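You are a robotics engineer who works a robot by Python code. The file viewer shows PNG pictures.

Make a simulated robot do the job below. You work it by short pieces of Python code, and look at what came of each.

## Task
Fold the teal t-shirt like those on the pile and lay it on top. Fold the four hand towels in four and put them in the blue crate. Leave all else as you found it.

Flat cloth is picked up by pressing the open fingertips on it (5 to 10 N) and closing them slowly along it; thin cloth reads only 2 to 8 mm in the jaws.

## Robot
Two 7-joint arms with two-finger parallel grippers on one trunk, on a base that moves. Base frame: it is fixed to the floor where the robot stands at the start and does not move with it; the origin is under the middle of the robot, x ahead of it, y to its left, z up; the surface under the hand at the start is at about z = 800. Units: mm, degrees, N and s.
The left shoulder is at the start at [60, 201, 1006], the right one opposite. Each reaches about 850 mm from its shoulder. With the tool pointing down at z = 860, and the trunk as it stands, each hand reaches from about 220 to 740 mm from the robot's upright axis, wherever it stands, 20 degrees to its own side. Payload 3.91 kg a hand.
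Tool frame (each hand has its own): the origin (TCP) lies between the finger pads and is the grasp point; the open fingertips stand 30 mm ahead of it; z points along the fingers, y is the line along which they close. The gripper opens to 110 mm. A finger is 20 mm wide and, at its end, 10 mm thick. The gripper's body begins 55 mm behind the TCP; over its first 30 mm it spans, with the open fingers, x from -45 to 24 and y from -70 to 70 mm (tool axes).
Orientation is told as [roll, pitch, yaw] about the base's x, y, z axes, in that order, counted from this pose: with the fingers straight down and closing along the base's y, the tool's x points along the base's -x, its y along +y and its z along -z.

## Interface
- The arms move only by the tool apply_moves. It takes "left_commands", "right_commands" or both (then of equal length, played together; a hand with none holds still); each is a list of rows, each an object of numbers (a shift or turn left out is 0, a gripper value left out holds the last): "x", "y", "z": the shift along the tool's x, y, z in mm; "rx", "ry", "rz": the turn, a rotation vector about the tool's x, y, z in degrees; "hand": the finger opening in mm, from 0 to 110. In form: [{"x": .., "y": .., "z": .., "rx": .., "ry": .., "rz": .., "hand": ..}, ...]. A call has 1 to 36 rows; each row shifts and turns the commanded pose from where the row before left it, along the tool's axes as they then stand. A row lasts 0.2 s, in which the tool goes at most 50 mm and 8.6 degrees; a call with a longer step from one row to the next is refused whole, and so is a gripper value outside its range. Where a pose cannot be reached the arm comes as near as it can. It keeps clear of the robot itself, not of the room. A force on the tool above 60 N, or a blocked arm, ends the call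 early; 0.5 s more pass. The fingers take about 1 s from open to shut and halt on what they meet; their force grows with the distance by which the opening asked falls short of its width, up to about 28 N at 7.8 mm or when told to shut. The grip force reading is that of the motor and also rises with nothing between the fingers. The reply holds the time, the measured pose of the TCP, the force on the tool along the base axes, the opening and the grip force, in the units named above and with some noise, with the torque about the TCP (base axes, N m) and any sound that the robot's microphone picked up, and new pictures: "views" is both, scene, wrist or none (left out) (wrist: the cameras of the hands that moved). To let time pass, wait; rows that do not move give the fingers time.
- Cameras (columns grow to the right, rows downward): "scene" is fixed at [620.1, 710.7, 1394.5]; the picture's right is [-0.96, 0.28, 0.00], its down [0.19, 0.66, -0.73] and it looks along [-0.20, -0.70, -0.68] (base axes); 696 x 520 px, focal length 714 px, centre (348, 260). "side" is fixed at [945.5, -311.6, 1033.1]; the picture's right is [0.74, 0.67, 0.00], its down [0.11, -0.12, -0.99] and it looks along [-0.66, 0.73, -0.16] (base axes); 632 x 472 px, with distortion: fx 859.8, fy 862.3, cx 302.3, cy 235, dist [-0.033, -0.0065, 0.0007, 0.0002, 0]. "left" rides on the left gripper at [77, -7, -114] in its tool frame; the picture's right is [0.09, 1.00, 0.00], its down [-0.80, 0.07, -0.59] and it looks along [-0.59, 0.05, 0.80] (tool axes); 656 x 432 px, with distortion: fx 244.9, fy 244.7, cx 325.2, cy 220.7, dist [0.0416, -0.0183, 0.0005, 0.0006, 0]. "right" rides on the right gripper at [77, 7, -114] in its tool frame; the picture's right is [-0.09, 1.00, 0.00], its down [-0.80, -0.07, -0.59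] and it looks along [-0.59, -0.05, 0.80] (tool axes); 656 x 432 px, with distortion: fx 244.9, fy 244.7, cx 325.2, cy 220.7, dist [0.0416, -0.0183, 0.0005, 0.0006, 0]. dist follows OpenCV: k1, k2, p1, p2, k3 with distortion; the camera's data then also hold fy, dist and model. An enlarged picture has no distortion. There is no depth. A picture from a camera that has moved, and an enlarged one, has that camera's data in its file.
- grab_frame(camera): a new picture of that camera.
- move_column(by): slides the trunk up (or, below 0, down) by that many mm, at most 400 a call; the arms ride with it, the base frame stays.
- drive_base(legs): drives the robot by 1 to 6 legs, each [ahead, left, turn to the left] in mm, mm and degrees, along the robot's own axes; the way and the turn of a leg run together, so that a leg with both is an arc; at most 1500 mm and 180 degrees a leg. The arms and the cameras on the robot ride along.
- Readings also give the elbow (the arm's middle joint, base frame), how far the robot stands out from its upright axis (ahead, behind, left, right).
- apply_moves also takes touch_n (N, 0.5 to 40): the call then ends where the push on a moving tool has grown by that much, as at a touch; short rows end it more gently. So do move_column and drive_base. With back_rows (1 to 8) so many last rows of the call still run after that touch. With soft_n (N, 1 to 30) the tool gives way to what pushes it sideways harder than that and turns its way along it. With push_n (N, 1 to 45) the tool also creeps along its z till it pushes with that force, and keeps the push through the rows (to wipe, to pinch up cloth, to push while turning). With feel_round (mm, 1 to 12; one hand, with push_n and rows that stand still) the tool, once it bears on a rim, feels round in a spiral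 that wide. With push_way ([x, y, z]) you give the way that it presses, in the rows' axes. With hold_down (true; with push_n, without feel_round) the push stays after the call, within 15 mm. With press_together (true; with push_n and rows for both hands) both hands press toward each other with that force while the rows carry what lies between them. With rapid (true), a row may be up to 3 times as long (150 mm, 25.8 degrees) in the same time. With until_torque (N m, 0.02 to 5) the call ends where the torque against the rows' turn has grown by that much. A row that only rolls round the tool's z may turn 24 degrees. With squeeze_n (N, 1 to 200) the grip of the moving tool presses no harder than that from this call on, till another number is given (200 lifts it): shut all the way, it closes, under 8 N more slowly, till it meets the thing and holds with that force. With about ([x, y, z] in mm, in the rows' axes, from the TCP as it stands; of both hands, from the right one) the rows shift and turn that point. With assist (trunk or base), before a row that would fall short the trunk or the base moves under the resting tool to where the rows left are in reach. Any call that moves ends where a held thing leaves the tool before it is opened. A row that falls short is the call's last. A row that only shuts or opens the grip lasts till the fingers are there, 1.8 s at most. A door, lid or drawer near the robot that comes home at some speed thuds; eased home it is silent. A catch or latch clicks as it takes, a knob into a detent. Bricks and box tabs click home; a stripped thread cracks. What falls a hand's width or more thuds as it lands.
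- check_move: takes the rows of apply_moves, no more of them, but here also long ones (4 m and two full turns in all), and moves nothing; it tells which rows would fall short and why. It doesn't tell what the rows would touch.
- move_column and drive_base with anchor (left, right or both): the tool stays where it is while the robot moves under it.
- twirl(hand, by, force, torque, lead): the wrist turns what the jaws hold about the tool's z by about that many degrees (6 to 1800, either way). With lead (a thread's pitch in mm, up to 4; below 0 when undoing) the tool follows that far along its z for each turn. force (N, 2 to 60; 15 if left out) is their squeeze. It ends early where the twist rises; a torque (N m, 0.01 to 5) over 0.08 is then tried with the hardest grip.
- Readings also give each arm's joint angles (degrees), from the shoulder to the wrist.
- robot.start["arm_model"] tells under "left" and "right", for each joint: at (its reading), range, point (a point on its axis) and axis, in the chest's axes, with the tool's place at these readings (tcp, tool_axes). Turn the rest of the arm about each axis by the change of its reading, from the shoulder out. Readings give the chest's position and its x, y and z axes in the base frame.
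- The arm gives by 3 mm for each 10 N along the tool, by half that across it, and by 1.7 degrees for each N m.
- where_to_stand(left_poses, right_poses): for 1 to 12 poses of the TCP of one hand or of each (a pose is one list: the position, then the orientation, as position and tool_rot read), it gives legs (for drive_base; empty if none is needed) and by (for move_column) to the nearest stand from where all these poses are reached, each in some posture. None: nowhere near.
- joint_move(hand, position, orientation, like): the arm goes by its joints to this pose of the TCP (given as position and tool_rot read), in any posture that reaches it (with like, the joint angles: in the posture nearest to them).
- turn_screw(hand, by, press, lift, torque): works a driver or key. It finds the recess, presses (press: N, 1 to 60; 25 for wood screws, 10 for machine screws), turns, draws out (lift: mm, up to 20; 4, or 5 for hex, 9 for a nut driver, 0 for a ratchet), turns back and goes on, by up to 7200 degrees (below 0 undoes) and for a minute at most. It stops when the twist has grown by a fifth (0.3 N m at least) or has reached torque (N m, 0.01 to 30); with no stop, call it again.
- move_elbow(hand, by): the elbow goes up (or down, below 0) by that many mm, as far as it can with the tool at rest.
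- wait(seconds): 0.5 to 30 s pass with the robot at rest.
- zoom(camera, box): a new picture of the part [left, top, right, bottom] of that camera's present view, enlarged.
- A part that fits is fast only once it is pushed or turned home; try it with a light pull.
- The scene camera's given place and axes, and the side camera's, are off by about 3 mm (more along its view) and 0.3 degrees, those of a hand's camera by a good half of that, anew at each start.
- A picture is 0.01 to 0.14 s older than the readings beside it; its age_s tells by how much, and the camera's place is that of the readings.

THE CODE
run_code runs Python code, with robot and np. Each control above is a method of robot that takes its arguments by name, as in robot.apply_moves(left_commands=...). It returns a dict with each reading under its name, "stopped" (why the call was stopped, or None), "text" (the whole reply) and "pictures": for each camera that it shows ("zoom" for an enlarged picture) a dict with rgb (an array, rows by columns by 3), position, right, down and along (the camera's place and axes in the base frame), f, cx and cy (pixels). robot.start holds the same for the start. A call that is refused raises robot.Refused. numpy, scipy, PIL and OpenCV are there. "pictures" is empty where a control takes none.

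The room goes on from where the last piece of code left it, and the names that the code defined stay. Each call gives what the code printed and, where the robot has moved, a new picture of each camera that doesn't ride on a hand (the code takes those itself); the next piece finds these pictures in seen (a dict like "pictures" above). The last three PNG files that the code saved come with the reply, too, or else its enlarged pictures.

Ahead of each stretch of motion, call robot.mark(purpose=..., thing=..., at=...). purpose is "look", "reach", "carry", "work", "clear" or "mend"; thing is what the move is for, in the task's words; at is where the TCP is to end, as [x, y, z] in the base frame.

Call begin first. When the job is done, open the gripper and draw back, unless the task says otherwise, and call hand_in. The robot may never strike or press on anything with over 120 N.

Request:
begin()

```text
The code runs in /workdir/runs/start0.
time_s: 0.0
left_position: [375.7, 372.6, 1040.2]
left_tool_rot: [-0.1, 0.1, 0.0]
left_contact_force: [0.0, 0.0, 0.0]
left_moment: [0.0, 0.0, 0.0]
left_grip_width: 109.9
left_grip_force: 0.1
left_joint angles: [13.1, 2.7, -0.8, 97.1, -20.0, 76.1, -9.7]
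left_elbow: [76.1, 321.0, 1322.0]
right_position: [481.3, 11.0, 933.5]
right_tool_rot: [0.0, 0.1, 0.0]
right_contact_force: [0.0, 0.0, 0.0]
right_moment: [0.0, 0.0, 0.0]
right_grip_width: 109.9
right_grip_force: 0.1
right_joint angles: [-38.8, 45.2, -13.6, 82.6, -8.9, 63.0, 33.1]
right_elbow: [247.0, -142.0, 1281.0]
trunk travel left (down, up): [-450.0, 140.0]
robot x, y, heading: [3.1, -1.6, -0.1]
stands out: [540.0, 290.0, 440.0, 300.0]
chest position: [1.7, 1.0, 1005.6]
chest axes: [[1.0, 0.0, -0.0017], [0.0, 1.0, -0.001], [0.0017, 0.001, 1.0]]
at 0 s; pictures: scene, side
```

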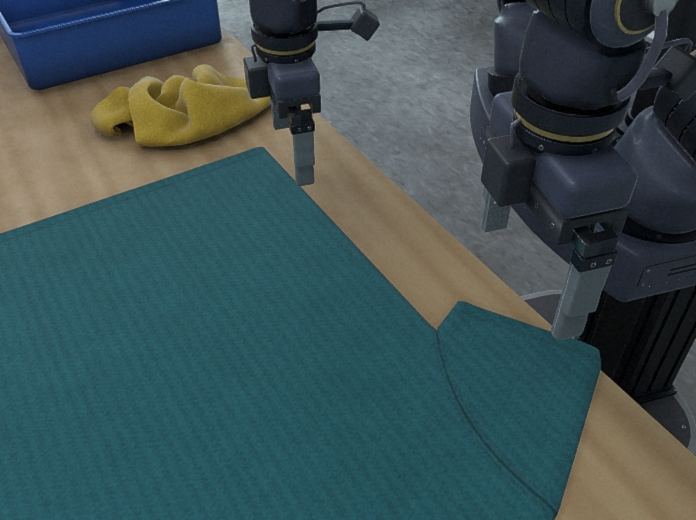

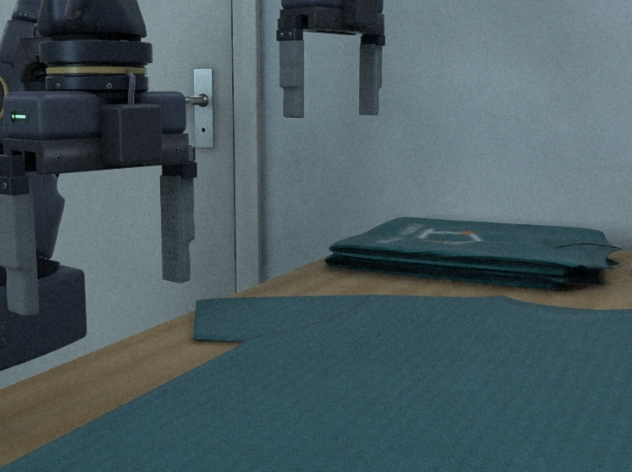

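```python
from PIL import Image
import cv2, json
print(robot.start.keys())
print(robot.start['arm_model'])
P={}
for c in ['left','right']:
    r=robot.grab_frame(camera=c)
    p=r['pictures'][c]; P[c]=p
    print({k:v for k,v in p.items() if k!='rgb'})
    Image.fromarray(p['rgb']).resize((1312,864),Image.LANCZOS).save(f'{c}.png')
for c,p in robot.start['pictures'].items():
    print({k:v for k,v in p.items() if k!='rgb'})
```

```text
dict_keys(['stopped', 'text', 'time_s', 'left_position', 'left_tool_rot', 'left_contact_force', 'left_moment', 'left_grip_width', 'left_grip_force', 'left_joint angles', 'left_elbow', 'right_position', 'right_tool_rot', 'right_contact_force', 'right_moment', 'right_grip_width', 'right_grip_force', 'right_joint angles', 'right_elbow', 'trunk travel left (down, up)', 'robot x, y, heading', 'stands out', 'chest position', 'chest axes', 'pictures', 'arm_model'])
{'left': {'at': [13.12, 2.73, -0.77, 97.11, -20.02, 76.06, -9.71], 'range': [[-129.0, 129.0], [-84.0, 118.0], [-147.0, 147.0], [2.0, 152.0], [-164.0, 164.0], [-115.0, 115.0], [-172.0, 172.0]], 'point': [[58.6, 145.4, -150.7], [58.3, 200.4, 0.5], [62.9, 236.1, 95.3], [73.5, 319.3, 316.6], [169.0, 335.7, 292.6], [372.0, 370.5, 241.7], [372.1, 370.5, 171.7]], 'axis': [[-0.0016, 0.342, 0.9397], [-0.2265, 0.9152, -0.3334], [-0.0448, -0.3518, -0.935], [-0.2395, 0.9124, -0.3318], [-0.9569, -0.1639, 0.2399], [-0.1687, 0.9857, 0.0006], [-0.0009, -0.0007, 1.0]], 'slides': [False, False, False, False, False, False, False], 'tcp': [372.2, 370.6, 36.7], 'tool_axes': [[-1.0, -0.0001, -0.0009], [-0.0001, 1.0, 0.0007], [0.0009, 0.0007, -1.0]]}, 'right': {'at': [-38.84, 45.2, -13.6, 82.62, -8.94, 62.97, 33.15], 'range': [[-129.0, 129.0], [-84.0, 118.0], [-147.0, 147.0], [2.0, 152.0], [-164.0, 164.0], [-115.0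, 115.0], [-172.0, 172.0]], 'point': [[58.6, -147.0, -151.0], [58.3, -202.4, 0.1], [114.2, -184.6, 82.8], [244.7, -143.0, 275.8], [319.2, -94.4, 230.7], [477.7, 9.0, 134.7], [477.9, 9.1, 64.7]], 'axis': [[0.0016, 0.3438, -0.9391], [-0.6277, 0.7314, 0.2667], [0.5513, 0.1756, 0.8157], [-0.4808, 0.8658, 0.1385], [0.7471, 0.4872, -0.4523], [-0.5463, 0.8376, -0.0001], [0.0021, 0.0013, -1.0]], 'slides': [False, False, False, False, False, False, False], 'tcp': [478.2, 9.2, -70.3], 'tool_axes': [[-1.0, 0.0006, -0.0021], [0.0006, 1.0, 0.0013], [0.0021, 0.0013, -1.0]]}}
{'position': array([ 298.1,  365.8, 1155.6]), 'right': array([-0.089 ,  0.996 , -0.0011]), 'down': array([0.8009, 0.0721, 0.5945]), 'along': array([ 0.5922,  0.052 , -0.8042]), 'f': 244.9, 'cx': 325.2, 'cy': 220.7, 'fy': 244.7, 'dist': array([ 0.0416, -0.0183,  0.0005,  0.0006,  0.    ]), 'model': 'radial', 'age_s': 0.106}
{'position': array([ 404.2,   17.9, 1047.6]), 'right': array([ 8.760e-02,  9.962e-01, -3.000e-04]), 'down': array([ 0.8002, -0.0702,  0.5956]), 'along': array([ 0.5933, -0.0524, -0.8033]), 'f': 244.9, 'cx': 325.2, 'cy': 220.7, 'fy': 244.7, 'dist': array([ 0.0416, -0.0183,  0.0005,  0.0006,  0.    ]), 'model': 'radial', 'age_s': 0.112}
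{'position': array([ 620.1,  710.7, 1394.5]), 'right': array([-0.96  ,  0.2798,  0.    ]), 'down': array([ 0.1909,  0.6551, -0.7311]), 'along': array([-0.2046, -0.7018, -0.6823]), 'f': 714.3, 'cx': 348.0, 'cy': 260.0, 'age_s': 0.089}
{'position': array([ 404.2,   17.9, 1047.6]), 'right': array([ 8.760e-02,  9.962e-01, -3.000e-04]), 'down': array([ 0.8002, -0.0702,  0.5956]), 'along': array([ 0.5933, -0.0524, -0.8033]), 'f': 244.9, 'cx': 325.2, 'cy': 220.7, 'fy': 244.7, 'dist': array([ 0.0416, -0.0183,  0.0005,  0.0006,  0.    ]), 'model': 'radial', 'age_s': 0.112}
{'position': array([ 298.1,  365.8, 1155.6]), 'right': array([-0.089 ,  0.996 , -0.0011]), 'down': array([0.8009, 0.0721, 0.5945]), 'along': array([ 0.5922,  0.052 , -0.8042]), 'f': 244.9, 'cx': 325.2, 'cy': 220.7, 'fy': 244.7, 'dist': array([ 0.0416, -0.0183,  0.0005,  0.0006,  0.    ]), 'model': 'radial', 'age_s': 0.106}
{'position': array([ 945.5, -311.6, 1033.1]), 'right': array([0.744 , 0.6681, 0.    ]), 'down': array([ 0.1088, -0.1211, -0.9867]), 'along': array([-0.6592,  0.7341, -0.1628]), 'f': 859.8, 'cx': 302.3, 'cy': 235.0, 'fy': 862.3, 'dist': array([-0.033 , -0.0065,  0.0007,  0.0002,  0.    ]), 'model': 'radial', 'age_s': 0.104}
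at 0 s; pictures: left.png, right.png
```

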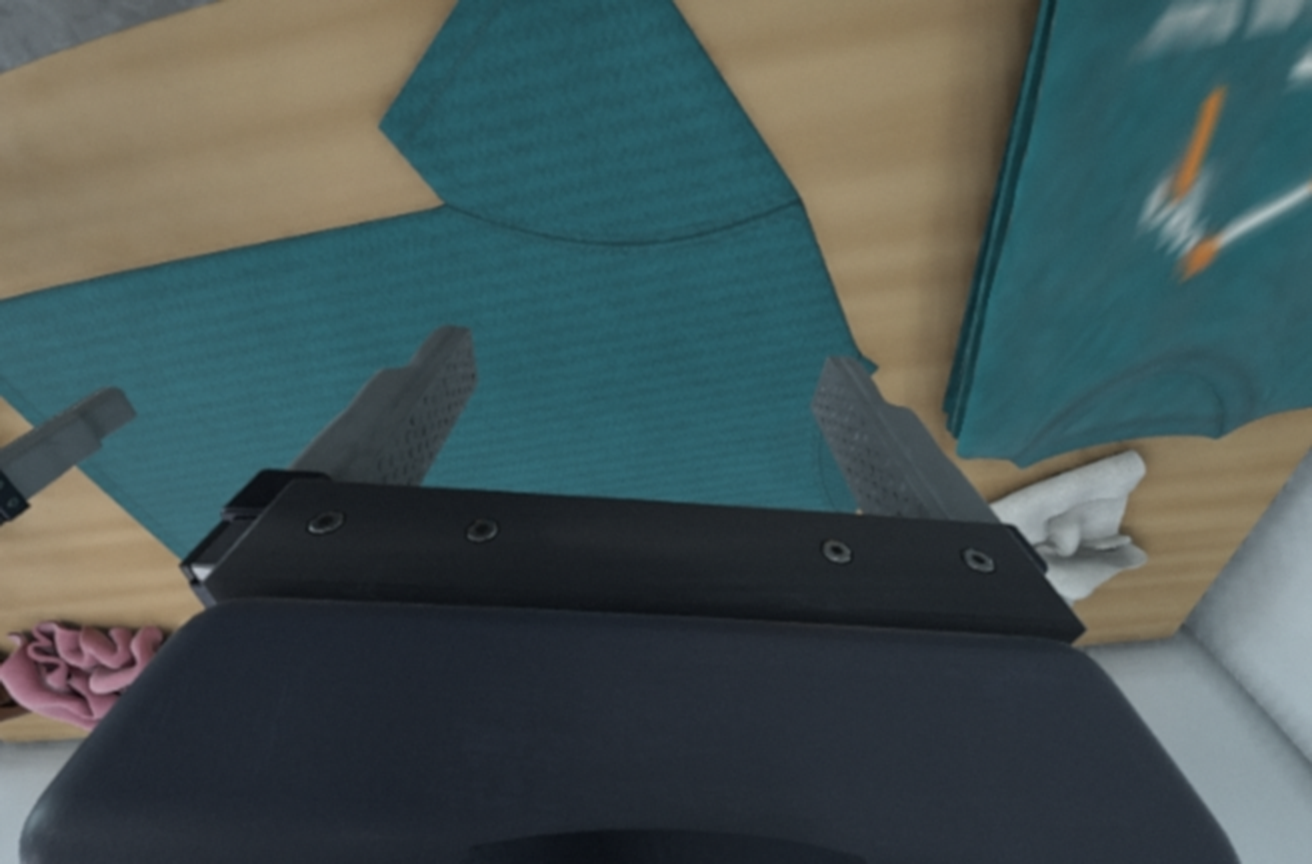

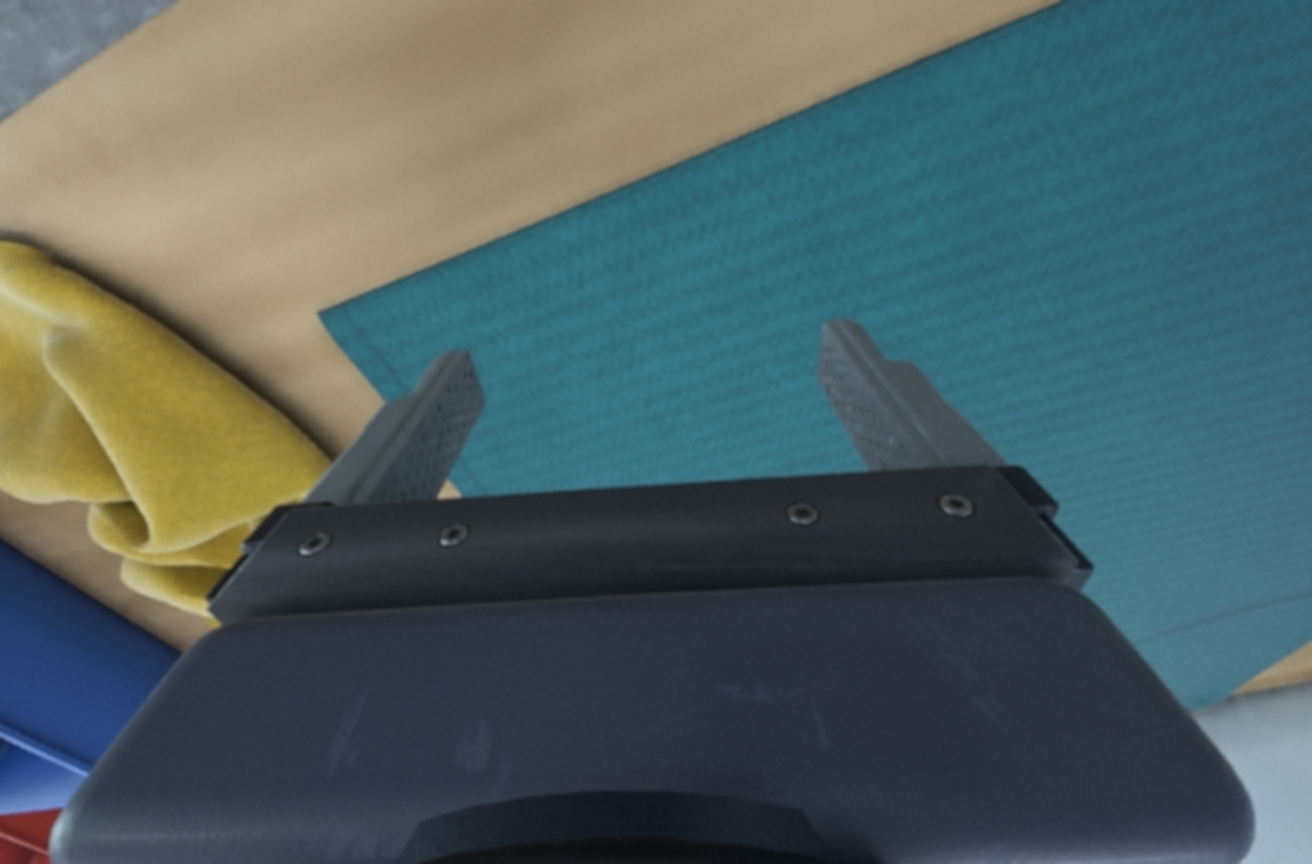

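```python
from scipy.spatial.transform import Rotation as Rot
from PIL import ImageDraw
def proj(p,X):
    X=np.asarray(X,float); d=X-p['position']
    x=d@p['right']; y=d@p['down']; z=d@p['along']
    zz=np.where(z>1,z,np.nan); x=x/zz; y=y/zz
    if p.get('dist') is not None:
        k1,k2,p1,p2,k3=p['dist']; r2=x*x+y*y
        bad=r2>3.2
        f=1+k1*r2+k2*r2**2+k3*r2**3
        x,y=x*f+2*p1*x*y+p2*(r2+2*x*x), y*f+p1*(r2+2*y*y)+2*p2*x*y
        x=np.where(bad,np.nan,x)
    return np.stack([p['cx']+p['f']*x,p['cy']+p.get('fy',p['f'])*y],-1)
def ray(p,u,v):
    x=(u-p['cx'])/p['f']; y=(v-p['cy'])/p.get('fy',p['f'])
    if p.get('dist') is not None:
        x0,y0=x,y;k1,k2,p1,p2,k3=p['dist']
        for _ in range(30):
            r2=x*x+y*y; f=1+k1*r2+k2*r2**2+k3*r2**3
            x=(x0-2*p1*x*y-p2*(r2+2*x*x))/f; y=(y0-p1*(r2+2*y*y)-2*p2*x*y)/f
    d=x*p['right']+y*p['down']+p['along']; return d/np.linalg.norm(d)
def hit(p,u,v,z=800):
    d=ray(p,u,v); return p['position']+d*(z-p['position'][2])/d[2]
def tri(*obs):
    A=np.zeros((3,3));b=np.zeros(3)
    for p,u,v in obs:
        d=ray(p,u,v);M=np.eye(3)-np.outer(d,d);A+=M;b+=M@p['position']
    X=np.linalg.solve(A,b)
    return X,[float(np.linalg.norm(np.cross(X-p['position'],ray(p,u,v)))) for p,u,v in obs]
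def ortho(p,xr=(150,1350),yr=(-800,1100),z=800,s=0.7,grid=100,name=None):
    # picture: up = +x, left = +y
    H=int((xr[1]-xr[0])*s);W=int((yr[1]-yr[0])*s)
    X=xr[1]-np.arange(H)[:,None]/s+np.zeros((1,W));Y=yr[1]-np.arange(W)[None,:]/s+np.zeros((H,1))
    uv=proj(p,np.stack([X,Y,np.full_like(X,z)],-1)); uv=np.nan_to_num(uv,nan=-100).astype(np.float32)
    im=cv2.remap(p['rgb'],uv[...,0],uv[...,1],cv2.INTER_CUBIC)
    if grid:
        I=Image.fromarray(im);D=ImageDraw.Draw(I,'RGBA')
        for x in range(int(np.ceil(xr[0]/grid))*grid,int(xr[1])+1,grid):
            D.line([(0,(xr[1]-x)*s),(W,(xr[1]-x)*s)],fill=(255,255,255,60));D.text((2,(xr[1]-x)*s),str(x),fill=(255,255,0))
        for y in range(int(np.ceil(yr[0]/grid))*grid,int(yr[1])+1,grid):
            D.line([((yr[1]-y)*s,0),((yr[1]-y)*s,H)],fill=(255,255,255,60));D.text(((yr[1]-y)*s+2,2),str(y),fill=(255,255,0))
        im=np.array(I)
    if name: Image.fromarray(im).save(name)
    return im
S0=robot.start['pictures']
ortho(P['left'],name='oL.png');ortho(P['right'],name='oR.png');ortho(S0['scene'],name='oS.png')
```

```text
at 0 s; pictures: oL.png, oR.png, oS.png
```

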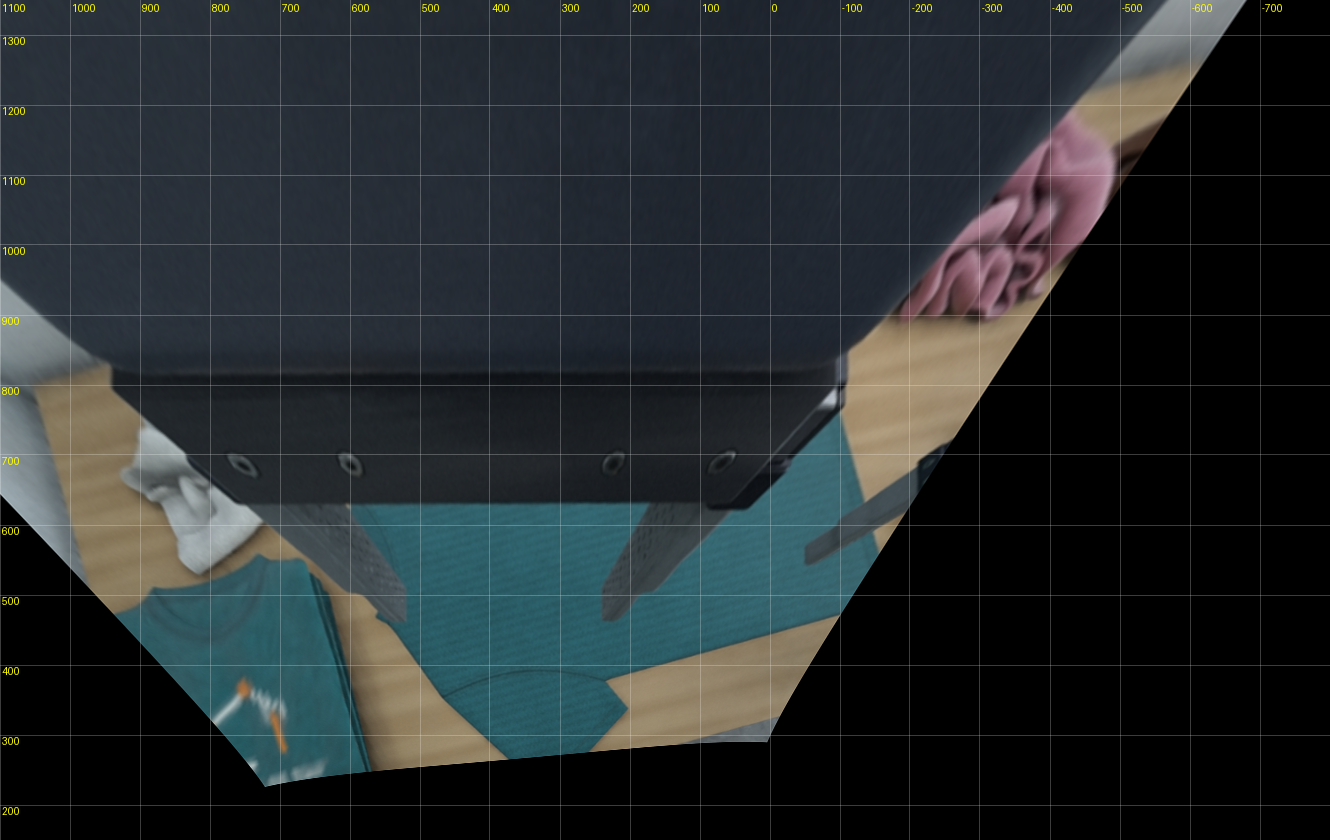

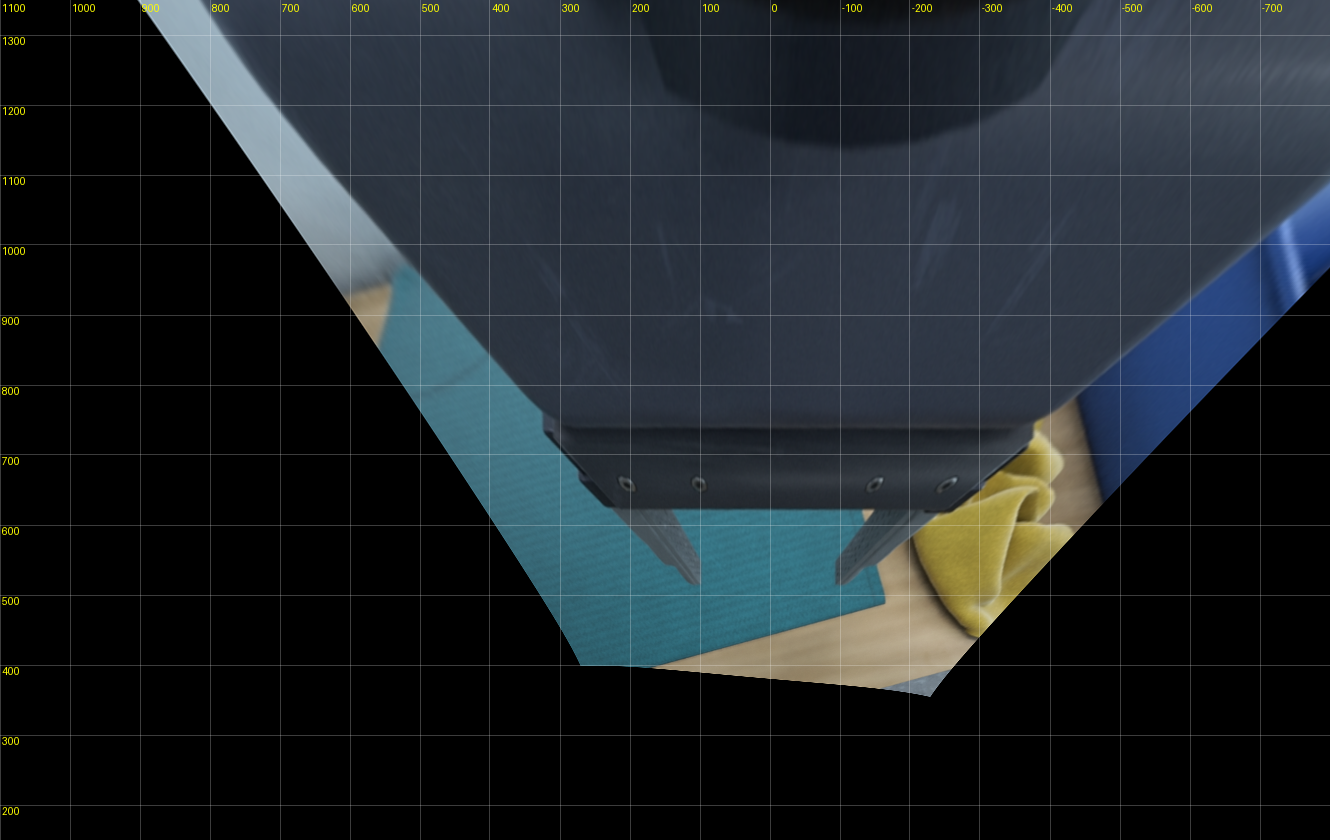

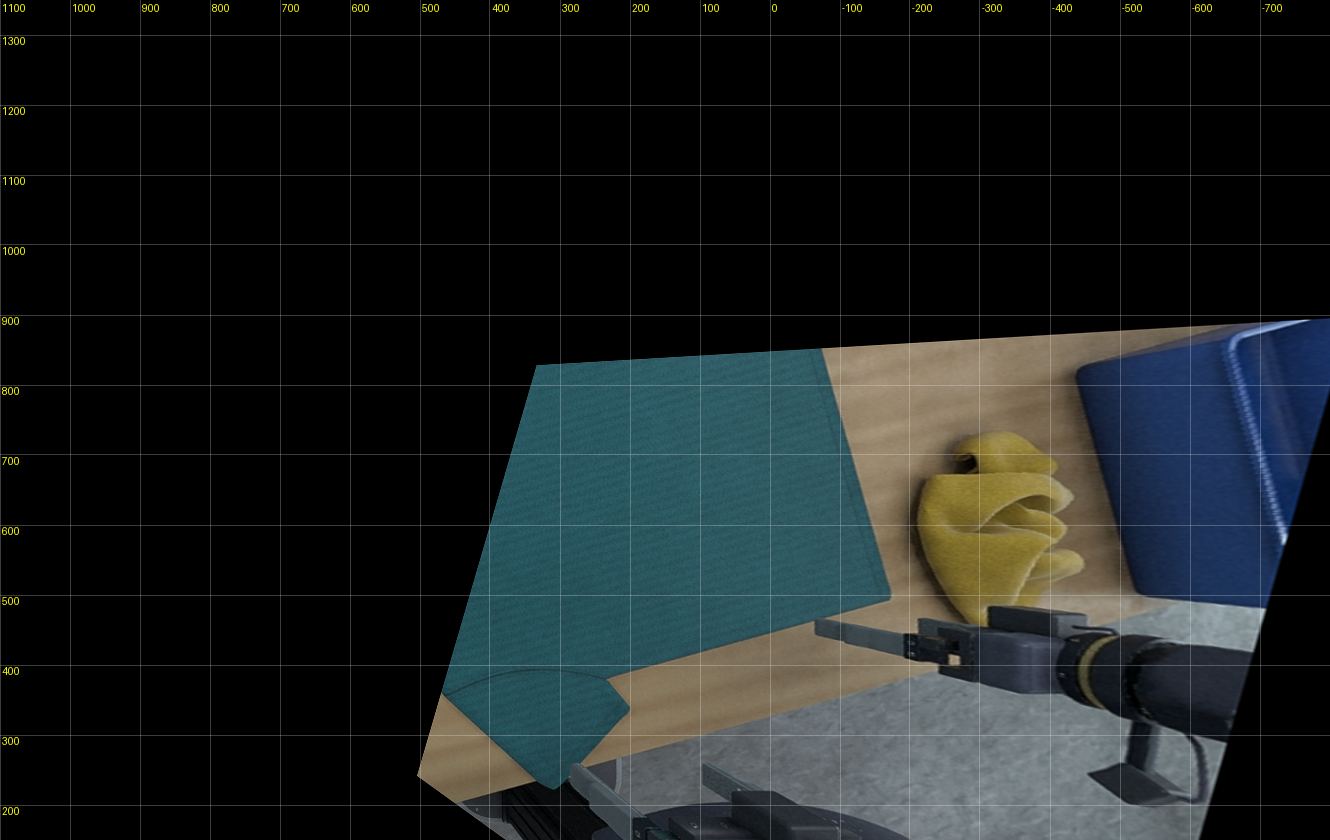

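```python
z=robot.zoom(camera='side',box=[310,190,632,320]); Image.fromarray(z['pictures']['zoom']['rgb']).save('z1.png'); print(z['pictures']['zoom']['rgb'].shape)
z=robot.zoom(camera='side',box=[315,220,435,300]); Image.fromarray(z['pictures']['zoom']['rgb']).save('z2.png')
z=robot.zoom(camera='side',box=[512,215,632,305]); Image.fromarray(z['pictures']['zoom']['rgb']).save('z3.png')
```

```text
(472, 632, 3)
at 0 s; pictures: z1.png, z2.png, z3.png
```

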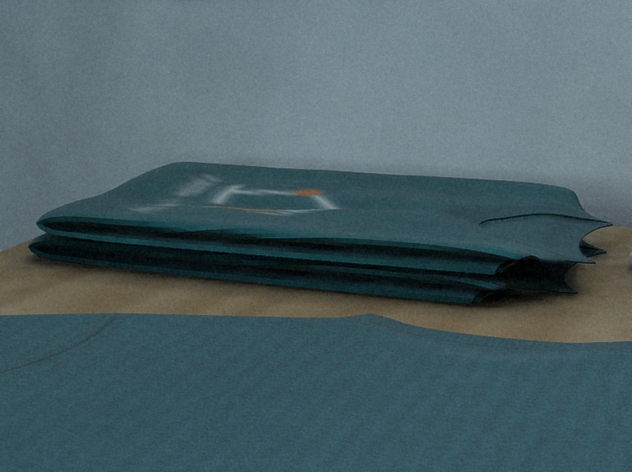

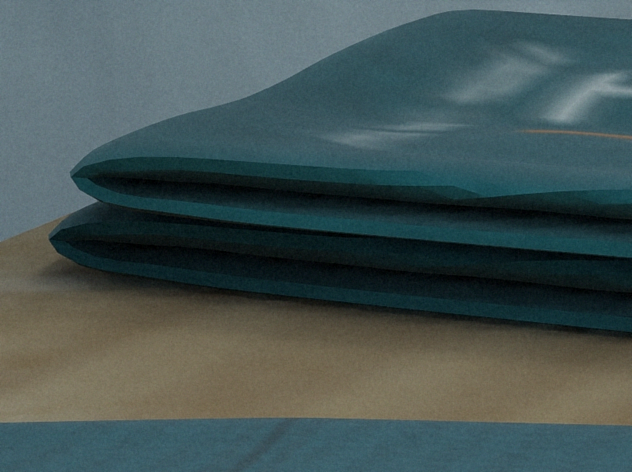

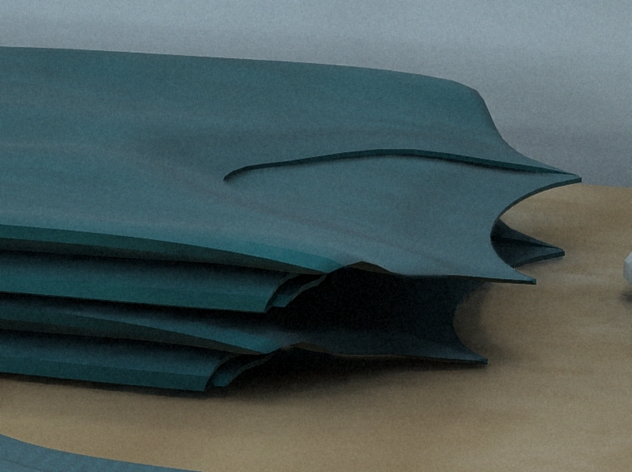

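```python
from scipy.interpolate import PchipInterpolator, CubicSpline
sc=S0['scene']
a=hit(sc,250,52);b=hit(sc,694,455);print(a,b,np.degrees(np.arctan2(a[0]-b[0],b[1]-a[1])))
a=hit(sc,340,139);print(a,b,np.degrees(np.arctan2(a[0]-b[0],b[1]-a[1])))
a=hit(sc,263,147);b=hit(sc,437,330);print(a,b,np.degrees(np.arctan2(a[0]-b[0],b[1]-a[1])))
TH=15.4
RT=Rot.from_euler('z',TH,degrees=True).as_matrix()
def B(p): return np.asarray(p,float)@RT.T      # table -> base
def T(p): return np.asarray(p,float)@RT        # base -> table
R0=np.diag([-1.,1,-1])
def Rrpy(r): return Rot.from_euler('xyz',r,degrees=True).as_matrix()@R0
def rpy(R): return Rot.from_matrix(R@R0).as_euler('xyz',degrees=True)
def ori(yaw=0,tilt=0,tdir=0):
    # table frame: yaw of the hand; fingers tilted by tilt toward the direction tdir (0 = +u, 90 = +v)
    ax=np.array([np.sin(np.radians(tdir)),-np.cos(np.radians(tdir)),0])
    return RT@Rot.from_rotvec(ax*np.radians(tilt)).as_matrix()@Rot.from_euler('z',yaw,degrees=True).as_matrix()@R0
ST=dict(robot.start)
def upd(r):
    for k,v in r.items():
        if k not in('pictures',): ST[k]=v
    return r
def pose(h): return np.array(ST[h+'_position'],float),Rrpy(ST[h+'_tool_rot'])
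def show(r=None):
    if r is not None and r.get('stopped'): print('STOPPED',r['stopped'])
    for h in('left','right'):
        p,R=pose(h)
        print(h,'T',T(p).round(1),'rpyT',rpy(RT.T@R).round(1),'F',T(ST[h+'_contact_force']).round(1),'w',ST[h+'_grip_width'],'gf',ST[h+'_grip_force'],'q',ST[h+'_joint angles'],'elb',T(ST[h+'_elbow']).round())
    x,y,hd=ST['robot x, y, heading'];print('t',ST['time_s'],'robot',T([x,y,0])[:2].round(1),round(hd-TH,1),'chest z',ST['chest position'][2],ST['stands out'])
def torows(h,poses,start=None):
    p,R=start if start is not None else pose(h); rows=[]
    for q,Q,w in poses:
        d=R.T@(q-p); rv=np.degrees(Rot.from_matrix(R.T@Q).as_rotvec())
        row=dict(x=float(d[0]),y=float(d[1]),z=float(d[2]),rx=float(rv[0]),ry=float(rv[1]),rz=float(rv[2]))
        if w is not None: row['hand']=float(np.clip(w,0,110))
        rows.append(row); p,R=q,Q
    return rows
def plan(L=None,R=None,v=42,wv=7.5,n=None,ease=2,starts=None):
    # L,R: lists of waypoints (pos in table frame or None, orientation or None, opening or None); one smooth path through them
    W={h:w for h,w in(('left',L),('right',R)) if w}
    K=max(len(w) for w in W.values()); D={}
    for h,w in W.items():
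        p,Q=starts[h] if starts and h in starts else pose(h); ps=[p];Qs=[Q];ws=[None]
        w=list(w)+[(None,None,None)]*(K-len(w))
        for a in w:
            a=tuple(a)+(None,)*(3-len(a))
            ps.append(ps[-1] if a[0] is None else B(a[0]));Qs.append(Qs[-1] if a[1] is None else a[1]);ws.append(a[2])
        D[h]=(np.array(ps),Qs,ws)
    seg=np.zeros(K)+1e-3
    for h,(ps,Qs,ws) in D.items():
        for i in range(K):
            seg[i]=max(seg[i],np.linalg.norm(ps[i+1]-ps[i])/v,np.degrees(Rot.from_matrix(Qs[i].T@Qs[i+1]).magnitude())/wv)
    t=np.r_[0,np.cumsum(seg)]; tt=np.linspace(0,t[-1],60*K+1); dense={}
    for h,(ps,Qs,ws) in D.items():
        pp=PchipInterpolator(t,ps)(tt); QQ=[]
        for x in tt:
            i=min(np.searchsorted(t,x,side='right')-1,K-1); f=(x-t[i])/seg[i]
            QQ.append(Qs[i]@Rot.from_rotvec(f*Rot.from_matrix(Qs[i].T@Qs[i+1]).as_rotvec()).as_matrix())
        dense[h]=(pp,Rot.from_matrix(np.array(QQ)))
    c=np.zeros(len(tt)-1)+1e-6
    for h,(pp,QQ) in dense.items():
        c=np.maximum(c,np.maximum(np.linalg.norm(np.diff(pp,axis=0),axis=1)/v,np.degrees((QQ[:-1].inv()*QQ[1:]).magnitude())/wv))
    s=np.r_[0,np.cumsum(c)]
    N=max(1,int(np.ceil(s[-1])))
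    def prof(N): 
        k=np.arange(N); return np.minimum(1,np.minimum(k+1,N-k)/(ease+1))
    if n: N=n
    else:
        while prof(N).max()*s[-1]/prof(N).sum()>1.0001: N+=1
    ss=np.cumsum(prof(N)); ss=ss/ss[-1]*s[-1]; tq=np.interp(ss,s,tt); out={}
    for h,(ps,Qs,ws) in D.items():
        f=PchipInterpolator(t,ps); o=[]
        for x in tq:
            i=int(np.clip(np.searchsorted(t,x-1e-9,side='right')-1,0,K-1)); fr=(x-t[i])/seg[i]
            Q=Qs[i]@Rot.from_rotvec(fr*Rot.from_matrix(Qs[i].T@Qs[i+1]).as_rotvec()).as_matrix()
            o.append((f(x),Q,ws[i+1]))
        out[h]=torows(h,o,start=(ps[0],Qs[0]))
    return out
def check(pl):
    N=len(next(iter(pl.values())))
    if N>36:
        print('rows',N,'(merged for the check)'); k=int(np.ceil(N/36)); q={}
        for h,rows in pl.items():
            p,R=pose(h);o=[]
            for i,r in enumerate(rows):
                p=p+R@np.array([r['x'],r['y'],r['z']]);R=R@Rot.from_rotvec(np.radians([r['rx'],r['ry'],r['rz']])).as_matrix()
                if i%k==k-1 or i==N-1:o.append((p,R,None))
            q[h]=torows(h,o)
        pl=q
    r=robot.check_move(**{h+'_commands':x for h,x in pl.items()}); print(N,'rows:',r['text']); return r
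def run(pl,**kw):
    N=len(next(iter(pl.values())))
    for i in range(0,N,36):
        r=upd(robot.apply_moves(**{h+'_commands':x[i:i+36] for h,x in pl.items()},**kw))
        if r['stopped']: print('STOPPED:',r['stopped']); break
    return r
def grab(c):
    r=upd(robot.grab_frame(camera=c)); return r['pictures'][c]
def mark(purpose,thing,at): robot.mark(purpose=purpose,thing=thing,at=[float(x) for x in B(at).round()])
def hitT(p,u,v,z=800): return T(hit(p,u,v,z))
def orthoT(p,ur=(200,1150),vr=(-1000,850),z=800,s=0.75,grid=100,name=None,gain=1):
    q=dict(p)
    for k in('position','right','down','along'): q[k]=T(p[k])
    if gain!=1: q['rgb']=np.clip(p['rgb'].astype(float)*gain,0,255).astype(np.uint8)
    return ortho(q,ur,vr,z,s,grid,name)
def big(p,name,k=2,rot=True,gain=1):
    im=Image.fromarray(np.clip(p['rgb'].astype(float)*gain,0,255).astype(np.uint8)); im=im.resize((int(im.width*k),int(im.height*k)),Image.LANCZOS); im.save(name)
show()
pl=plan(L=[([330,330,1290],ori(0,12))],R=[([330,-330,1290],ori(0,12))]); check(pl)
orthoT(P['left'],name='oL.png');orthoT(S0['scene'],name='oS.png')
z=robot.zoom(camera='scene',box=[456,200,696,480]); big(z['pictures']['zoom'],'z1.png',1.3,gain=1.6)
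```

```text
[ 457.38199403 -468.33681118  800.        ] [203.82890981 449.52522098 800.        ] 15.44244872630285
[ 379.31461599 -157.86867712  800.        ] [203.82890981 449.52522098 800.        ] 16.114842407829247
[ 493.61077393 -169.26458844  800.        ] [379.20330593 235.42959441 800.        ] 15.7856530235165
left T [ 461.2  259.5 1040.2] rpyT [ -0.1   0.1 -15.4] F [0. 0. 0.] w 109.9 gf 0.1 q [13.1, 2.7, -0.8, 97.1, -20.0, 76.1, -9.7] elb [ 159.  289. 1322.]
right T [ 466.9 -117.2  933.5] rpyT [  0.    0.1 -15.4] F [0. 0. 0.] w 109.9 gf 0.1 q [-38.8, 45.2, -13.6, 82.6, -8.9, 63.0, 33.1] elb [ 200. -202. 1281.]
t 0.0 robot [ 2.6 -2.4] -15.5 chest z 1005.6 [540.0, 290.0, 440.0, 300.0]
13 rows: every row is in reach
at 0 s; pictures: scene, side, oL.png, oS.png, z1.png
```

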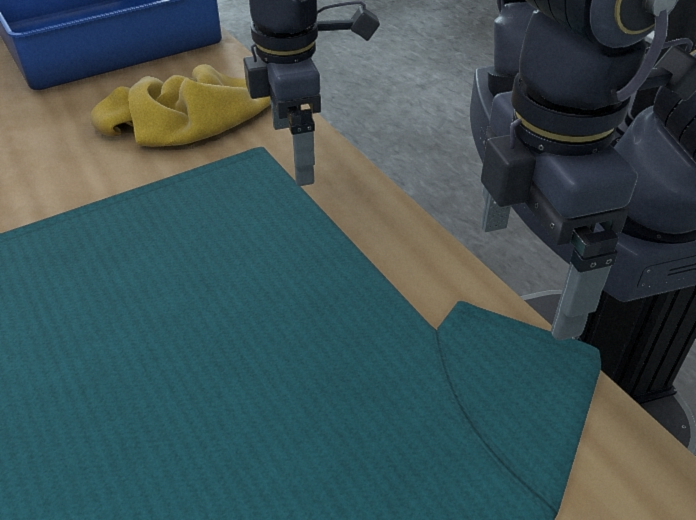

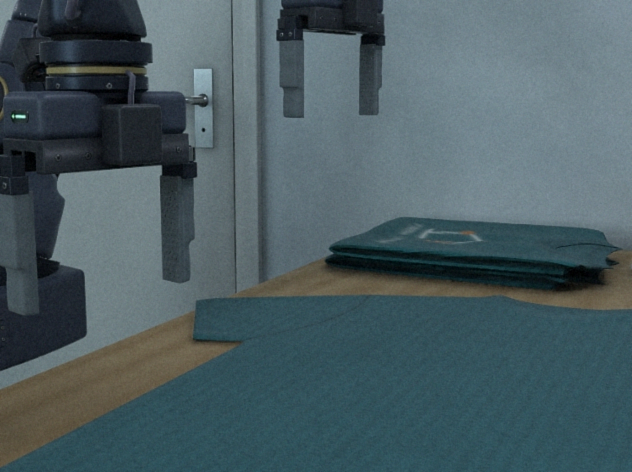

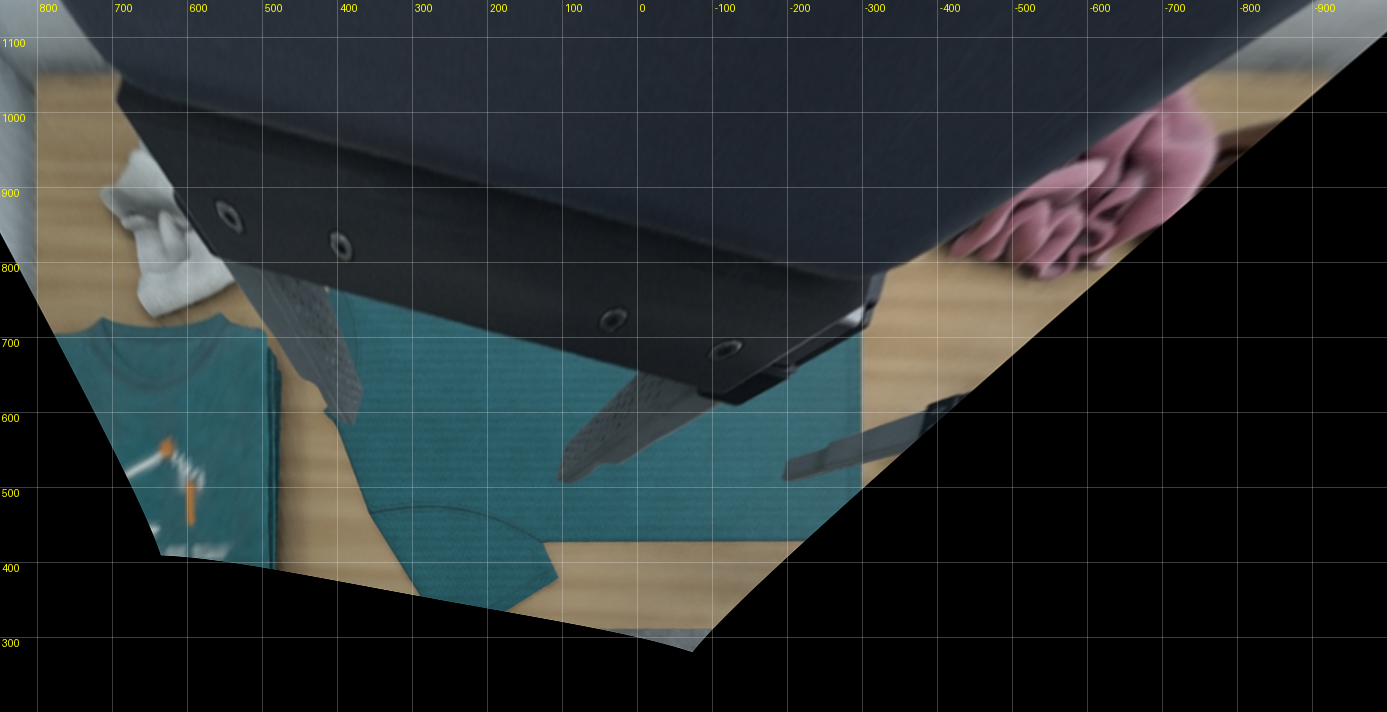

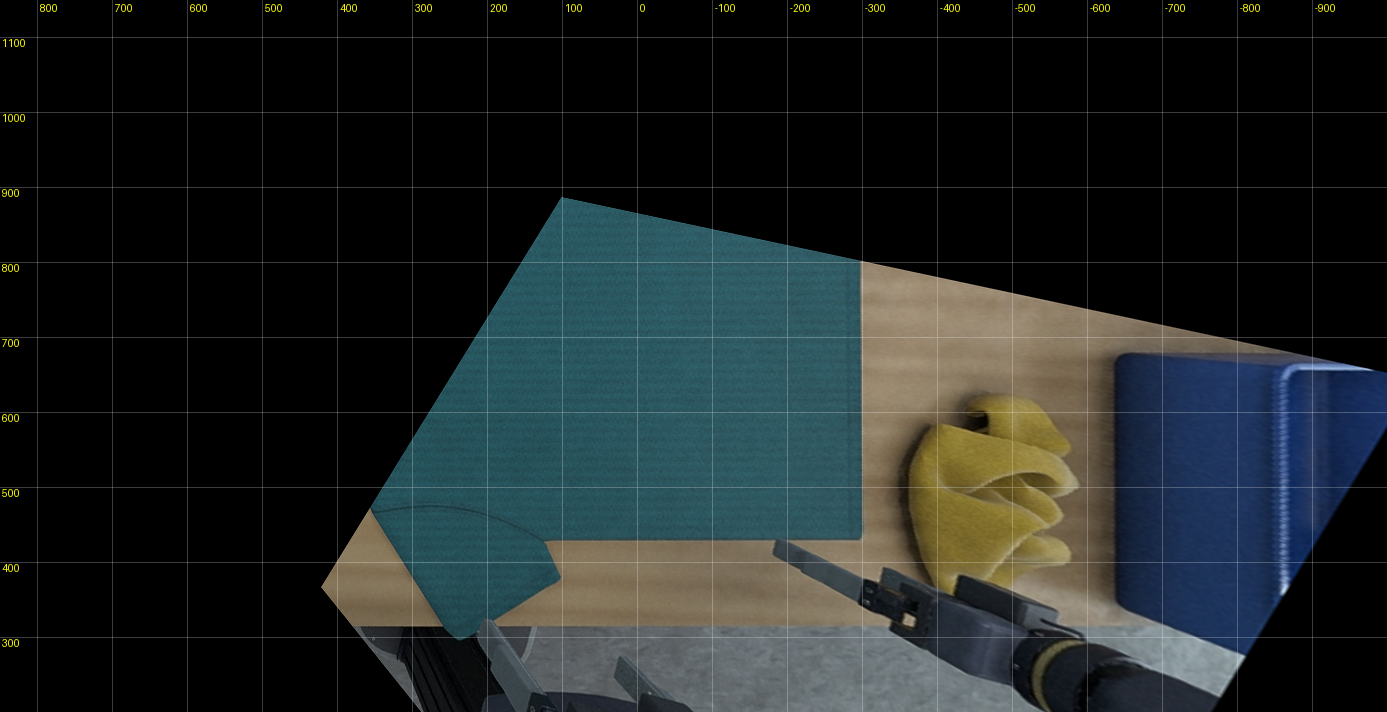

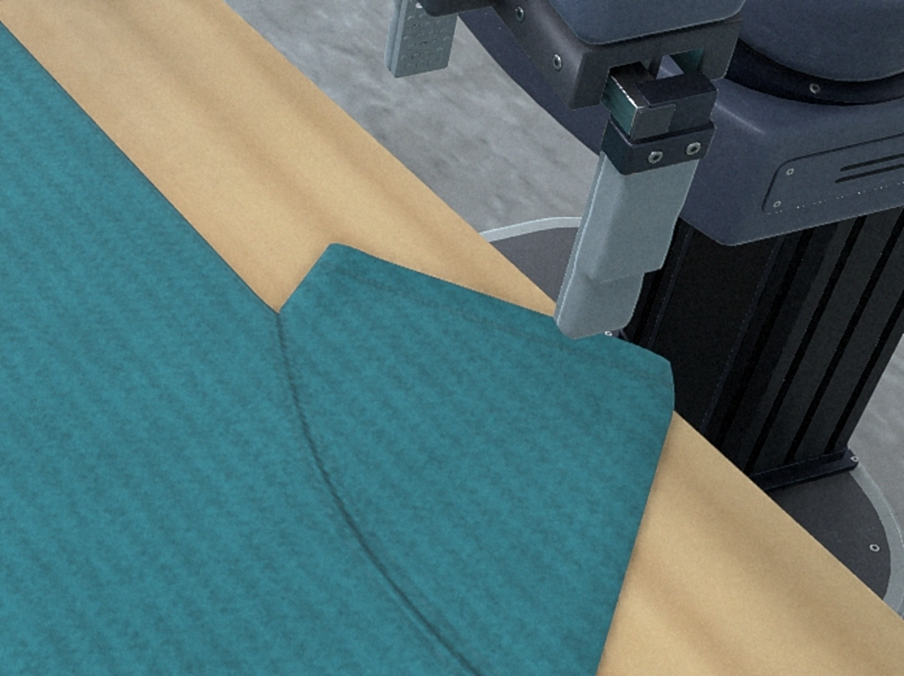

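```python
pl=plan(L=[([330,380,1290],ori(0,10))],R=[([330,-420,1290],ori(0,10))]); 
c=check(pl)
mark('look','teal t-shirt, towels and blue crate',[330,-420,1290])
r=run(pl); show(r)
OL=grab('left');OR=grab('right')
big(OL,'left.png');big(OR,'right.png')
```

```text
14 rows: every row is in reach
left T [ 329.2  378.9 1290.6] rpyT [  0.2 -10.2   0. ] F [ 0.1 -0.   0.4] w 109.9 gf 0.1 q [16.3, -15.9, -4.8, 62.3, -20.4, 113.9, -19.1] elb [  49.  285. 1320.]
right T [ 328.6 -420.3 1289.7] rpyT [  0.1 -10.3  -0.3] F [ 0.1 -0.3  0. ] w 109.9 gf 0.1 q [-20.5, 13.1, -19.1, 44.3, -14.2, 112.9, -21.5] elb [  51. -314. 1324.]
t 3.2 robot [ 2.6 -2.4] -15.5 chest z 1005.6 [460.0, 290.0, 520.0, 390.0]
at 3 s; pictures: scene, side, left.png, right.png
```

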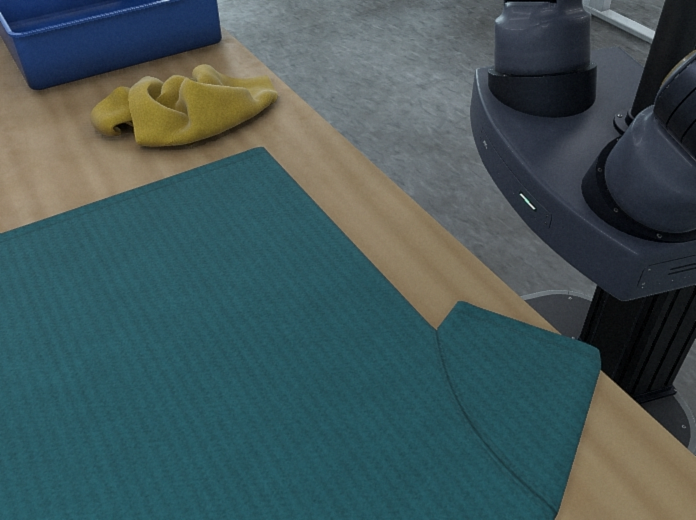

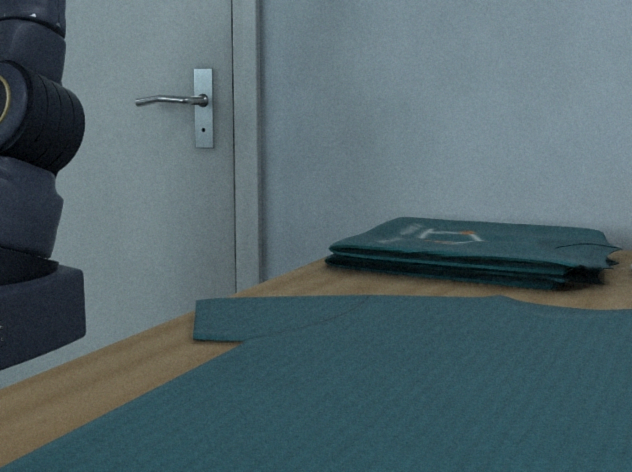

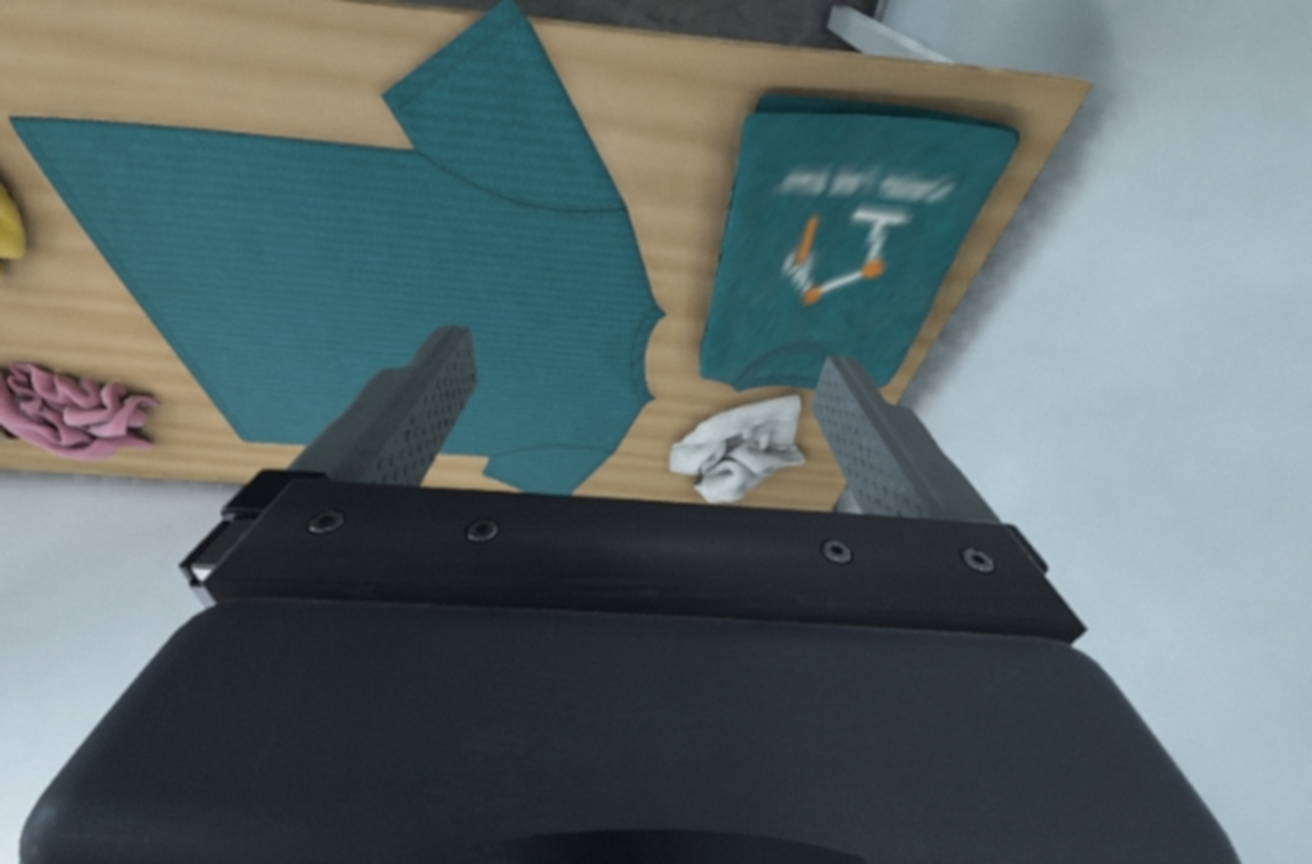

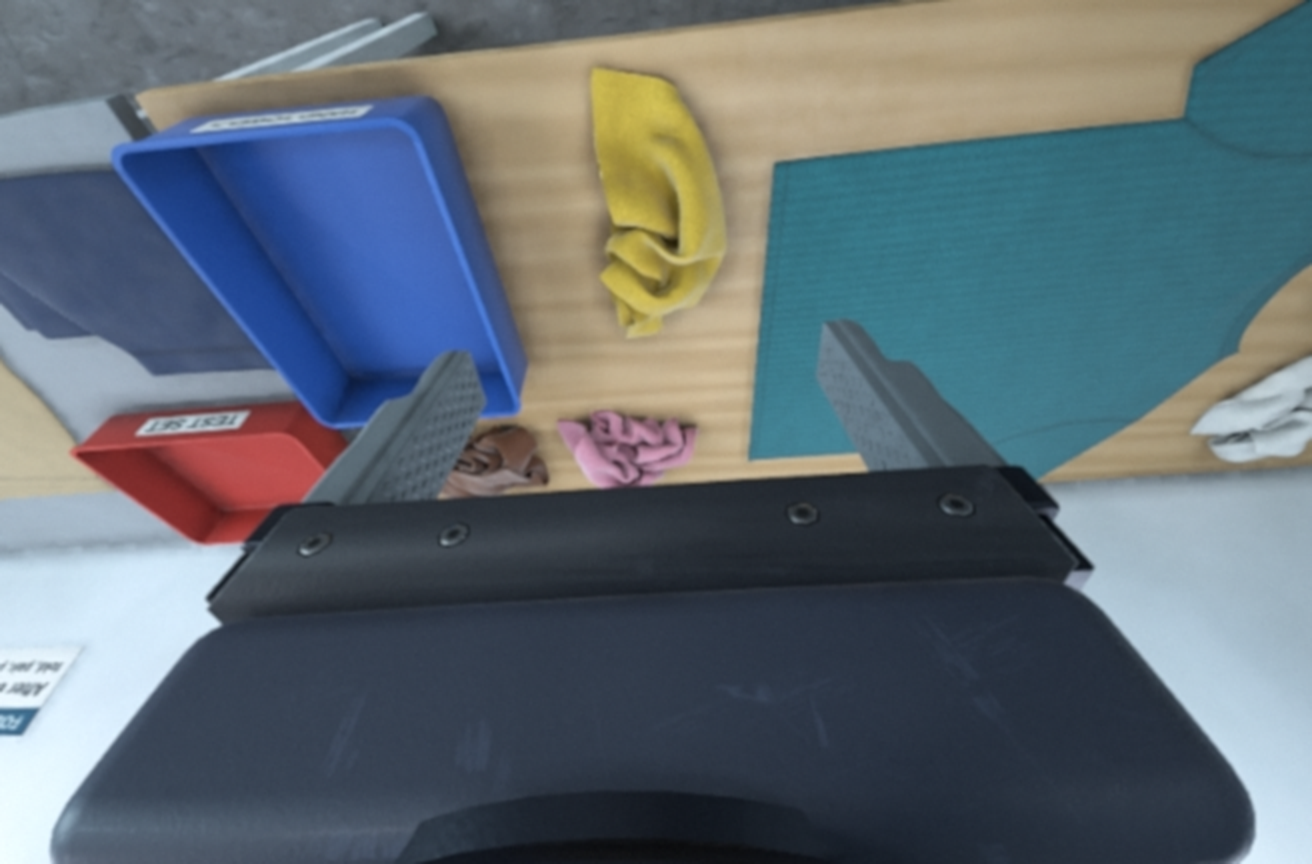

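```python
orthoT(OL,name='oL.png',ur=(250,1150),vr=(-700,850),s=0.9,grid=50);orthoT(OR,name='oR.png',ur=(250,1150),vr=(-1300,250),s=0.9,grid=50)
z=robot.zoom(camera='right',box=[0,30,280,400]); p=z['pictures']['zoom']; print(p['rgb'].shape); Image.fromarray(p['rgb'][::-1,::-1]).resize((p['rgb'].shape[1]*2,p['rgb'].shape[0]*2),Image.LANCZOS).save('z1.png')
```

```text
(437, 656, 3)
at 3 s; pictures: oL.png, oR.png, z1.png
```

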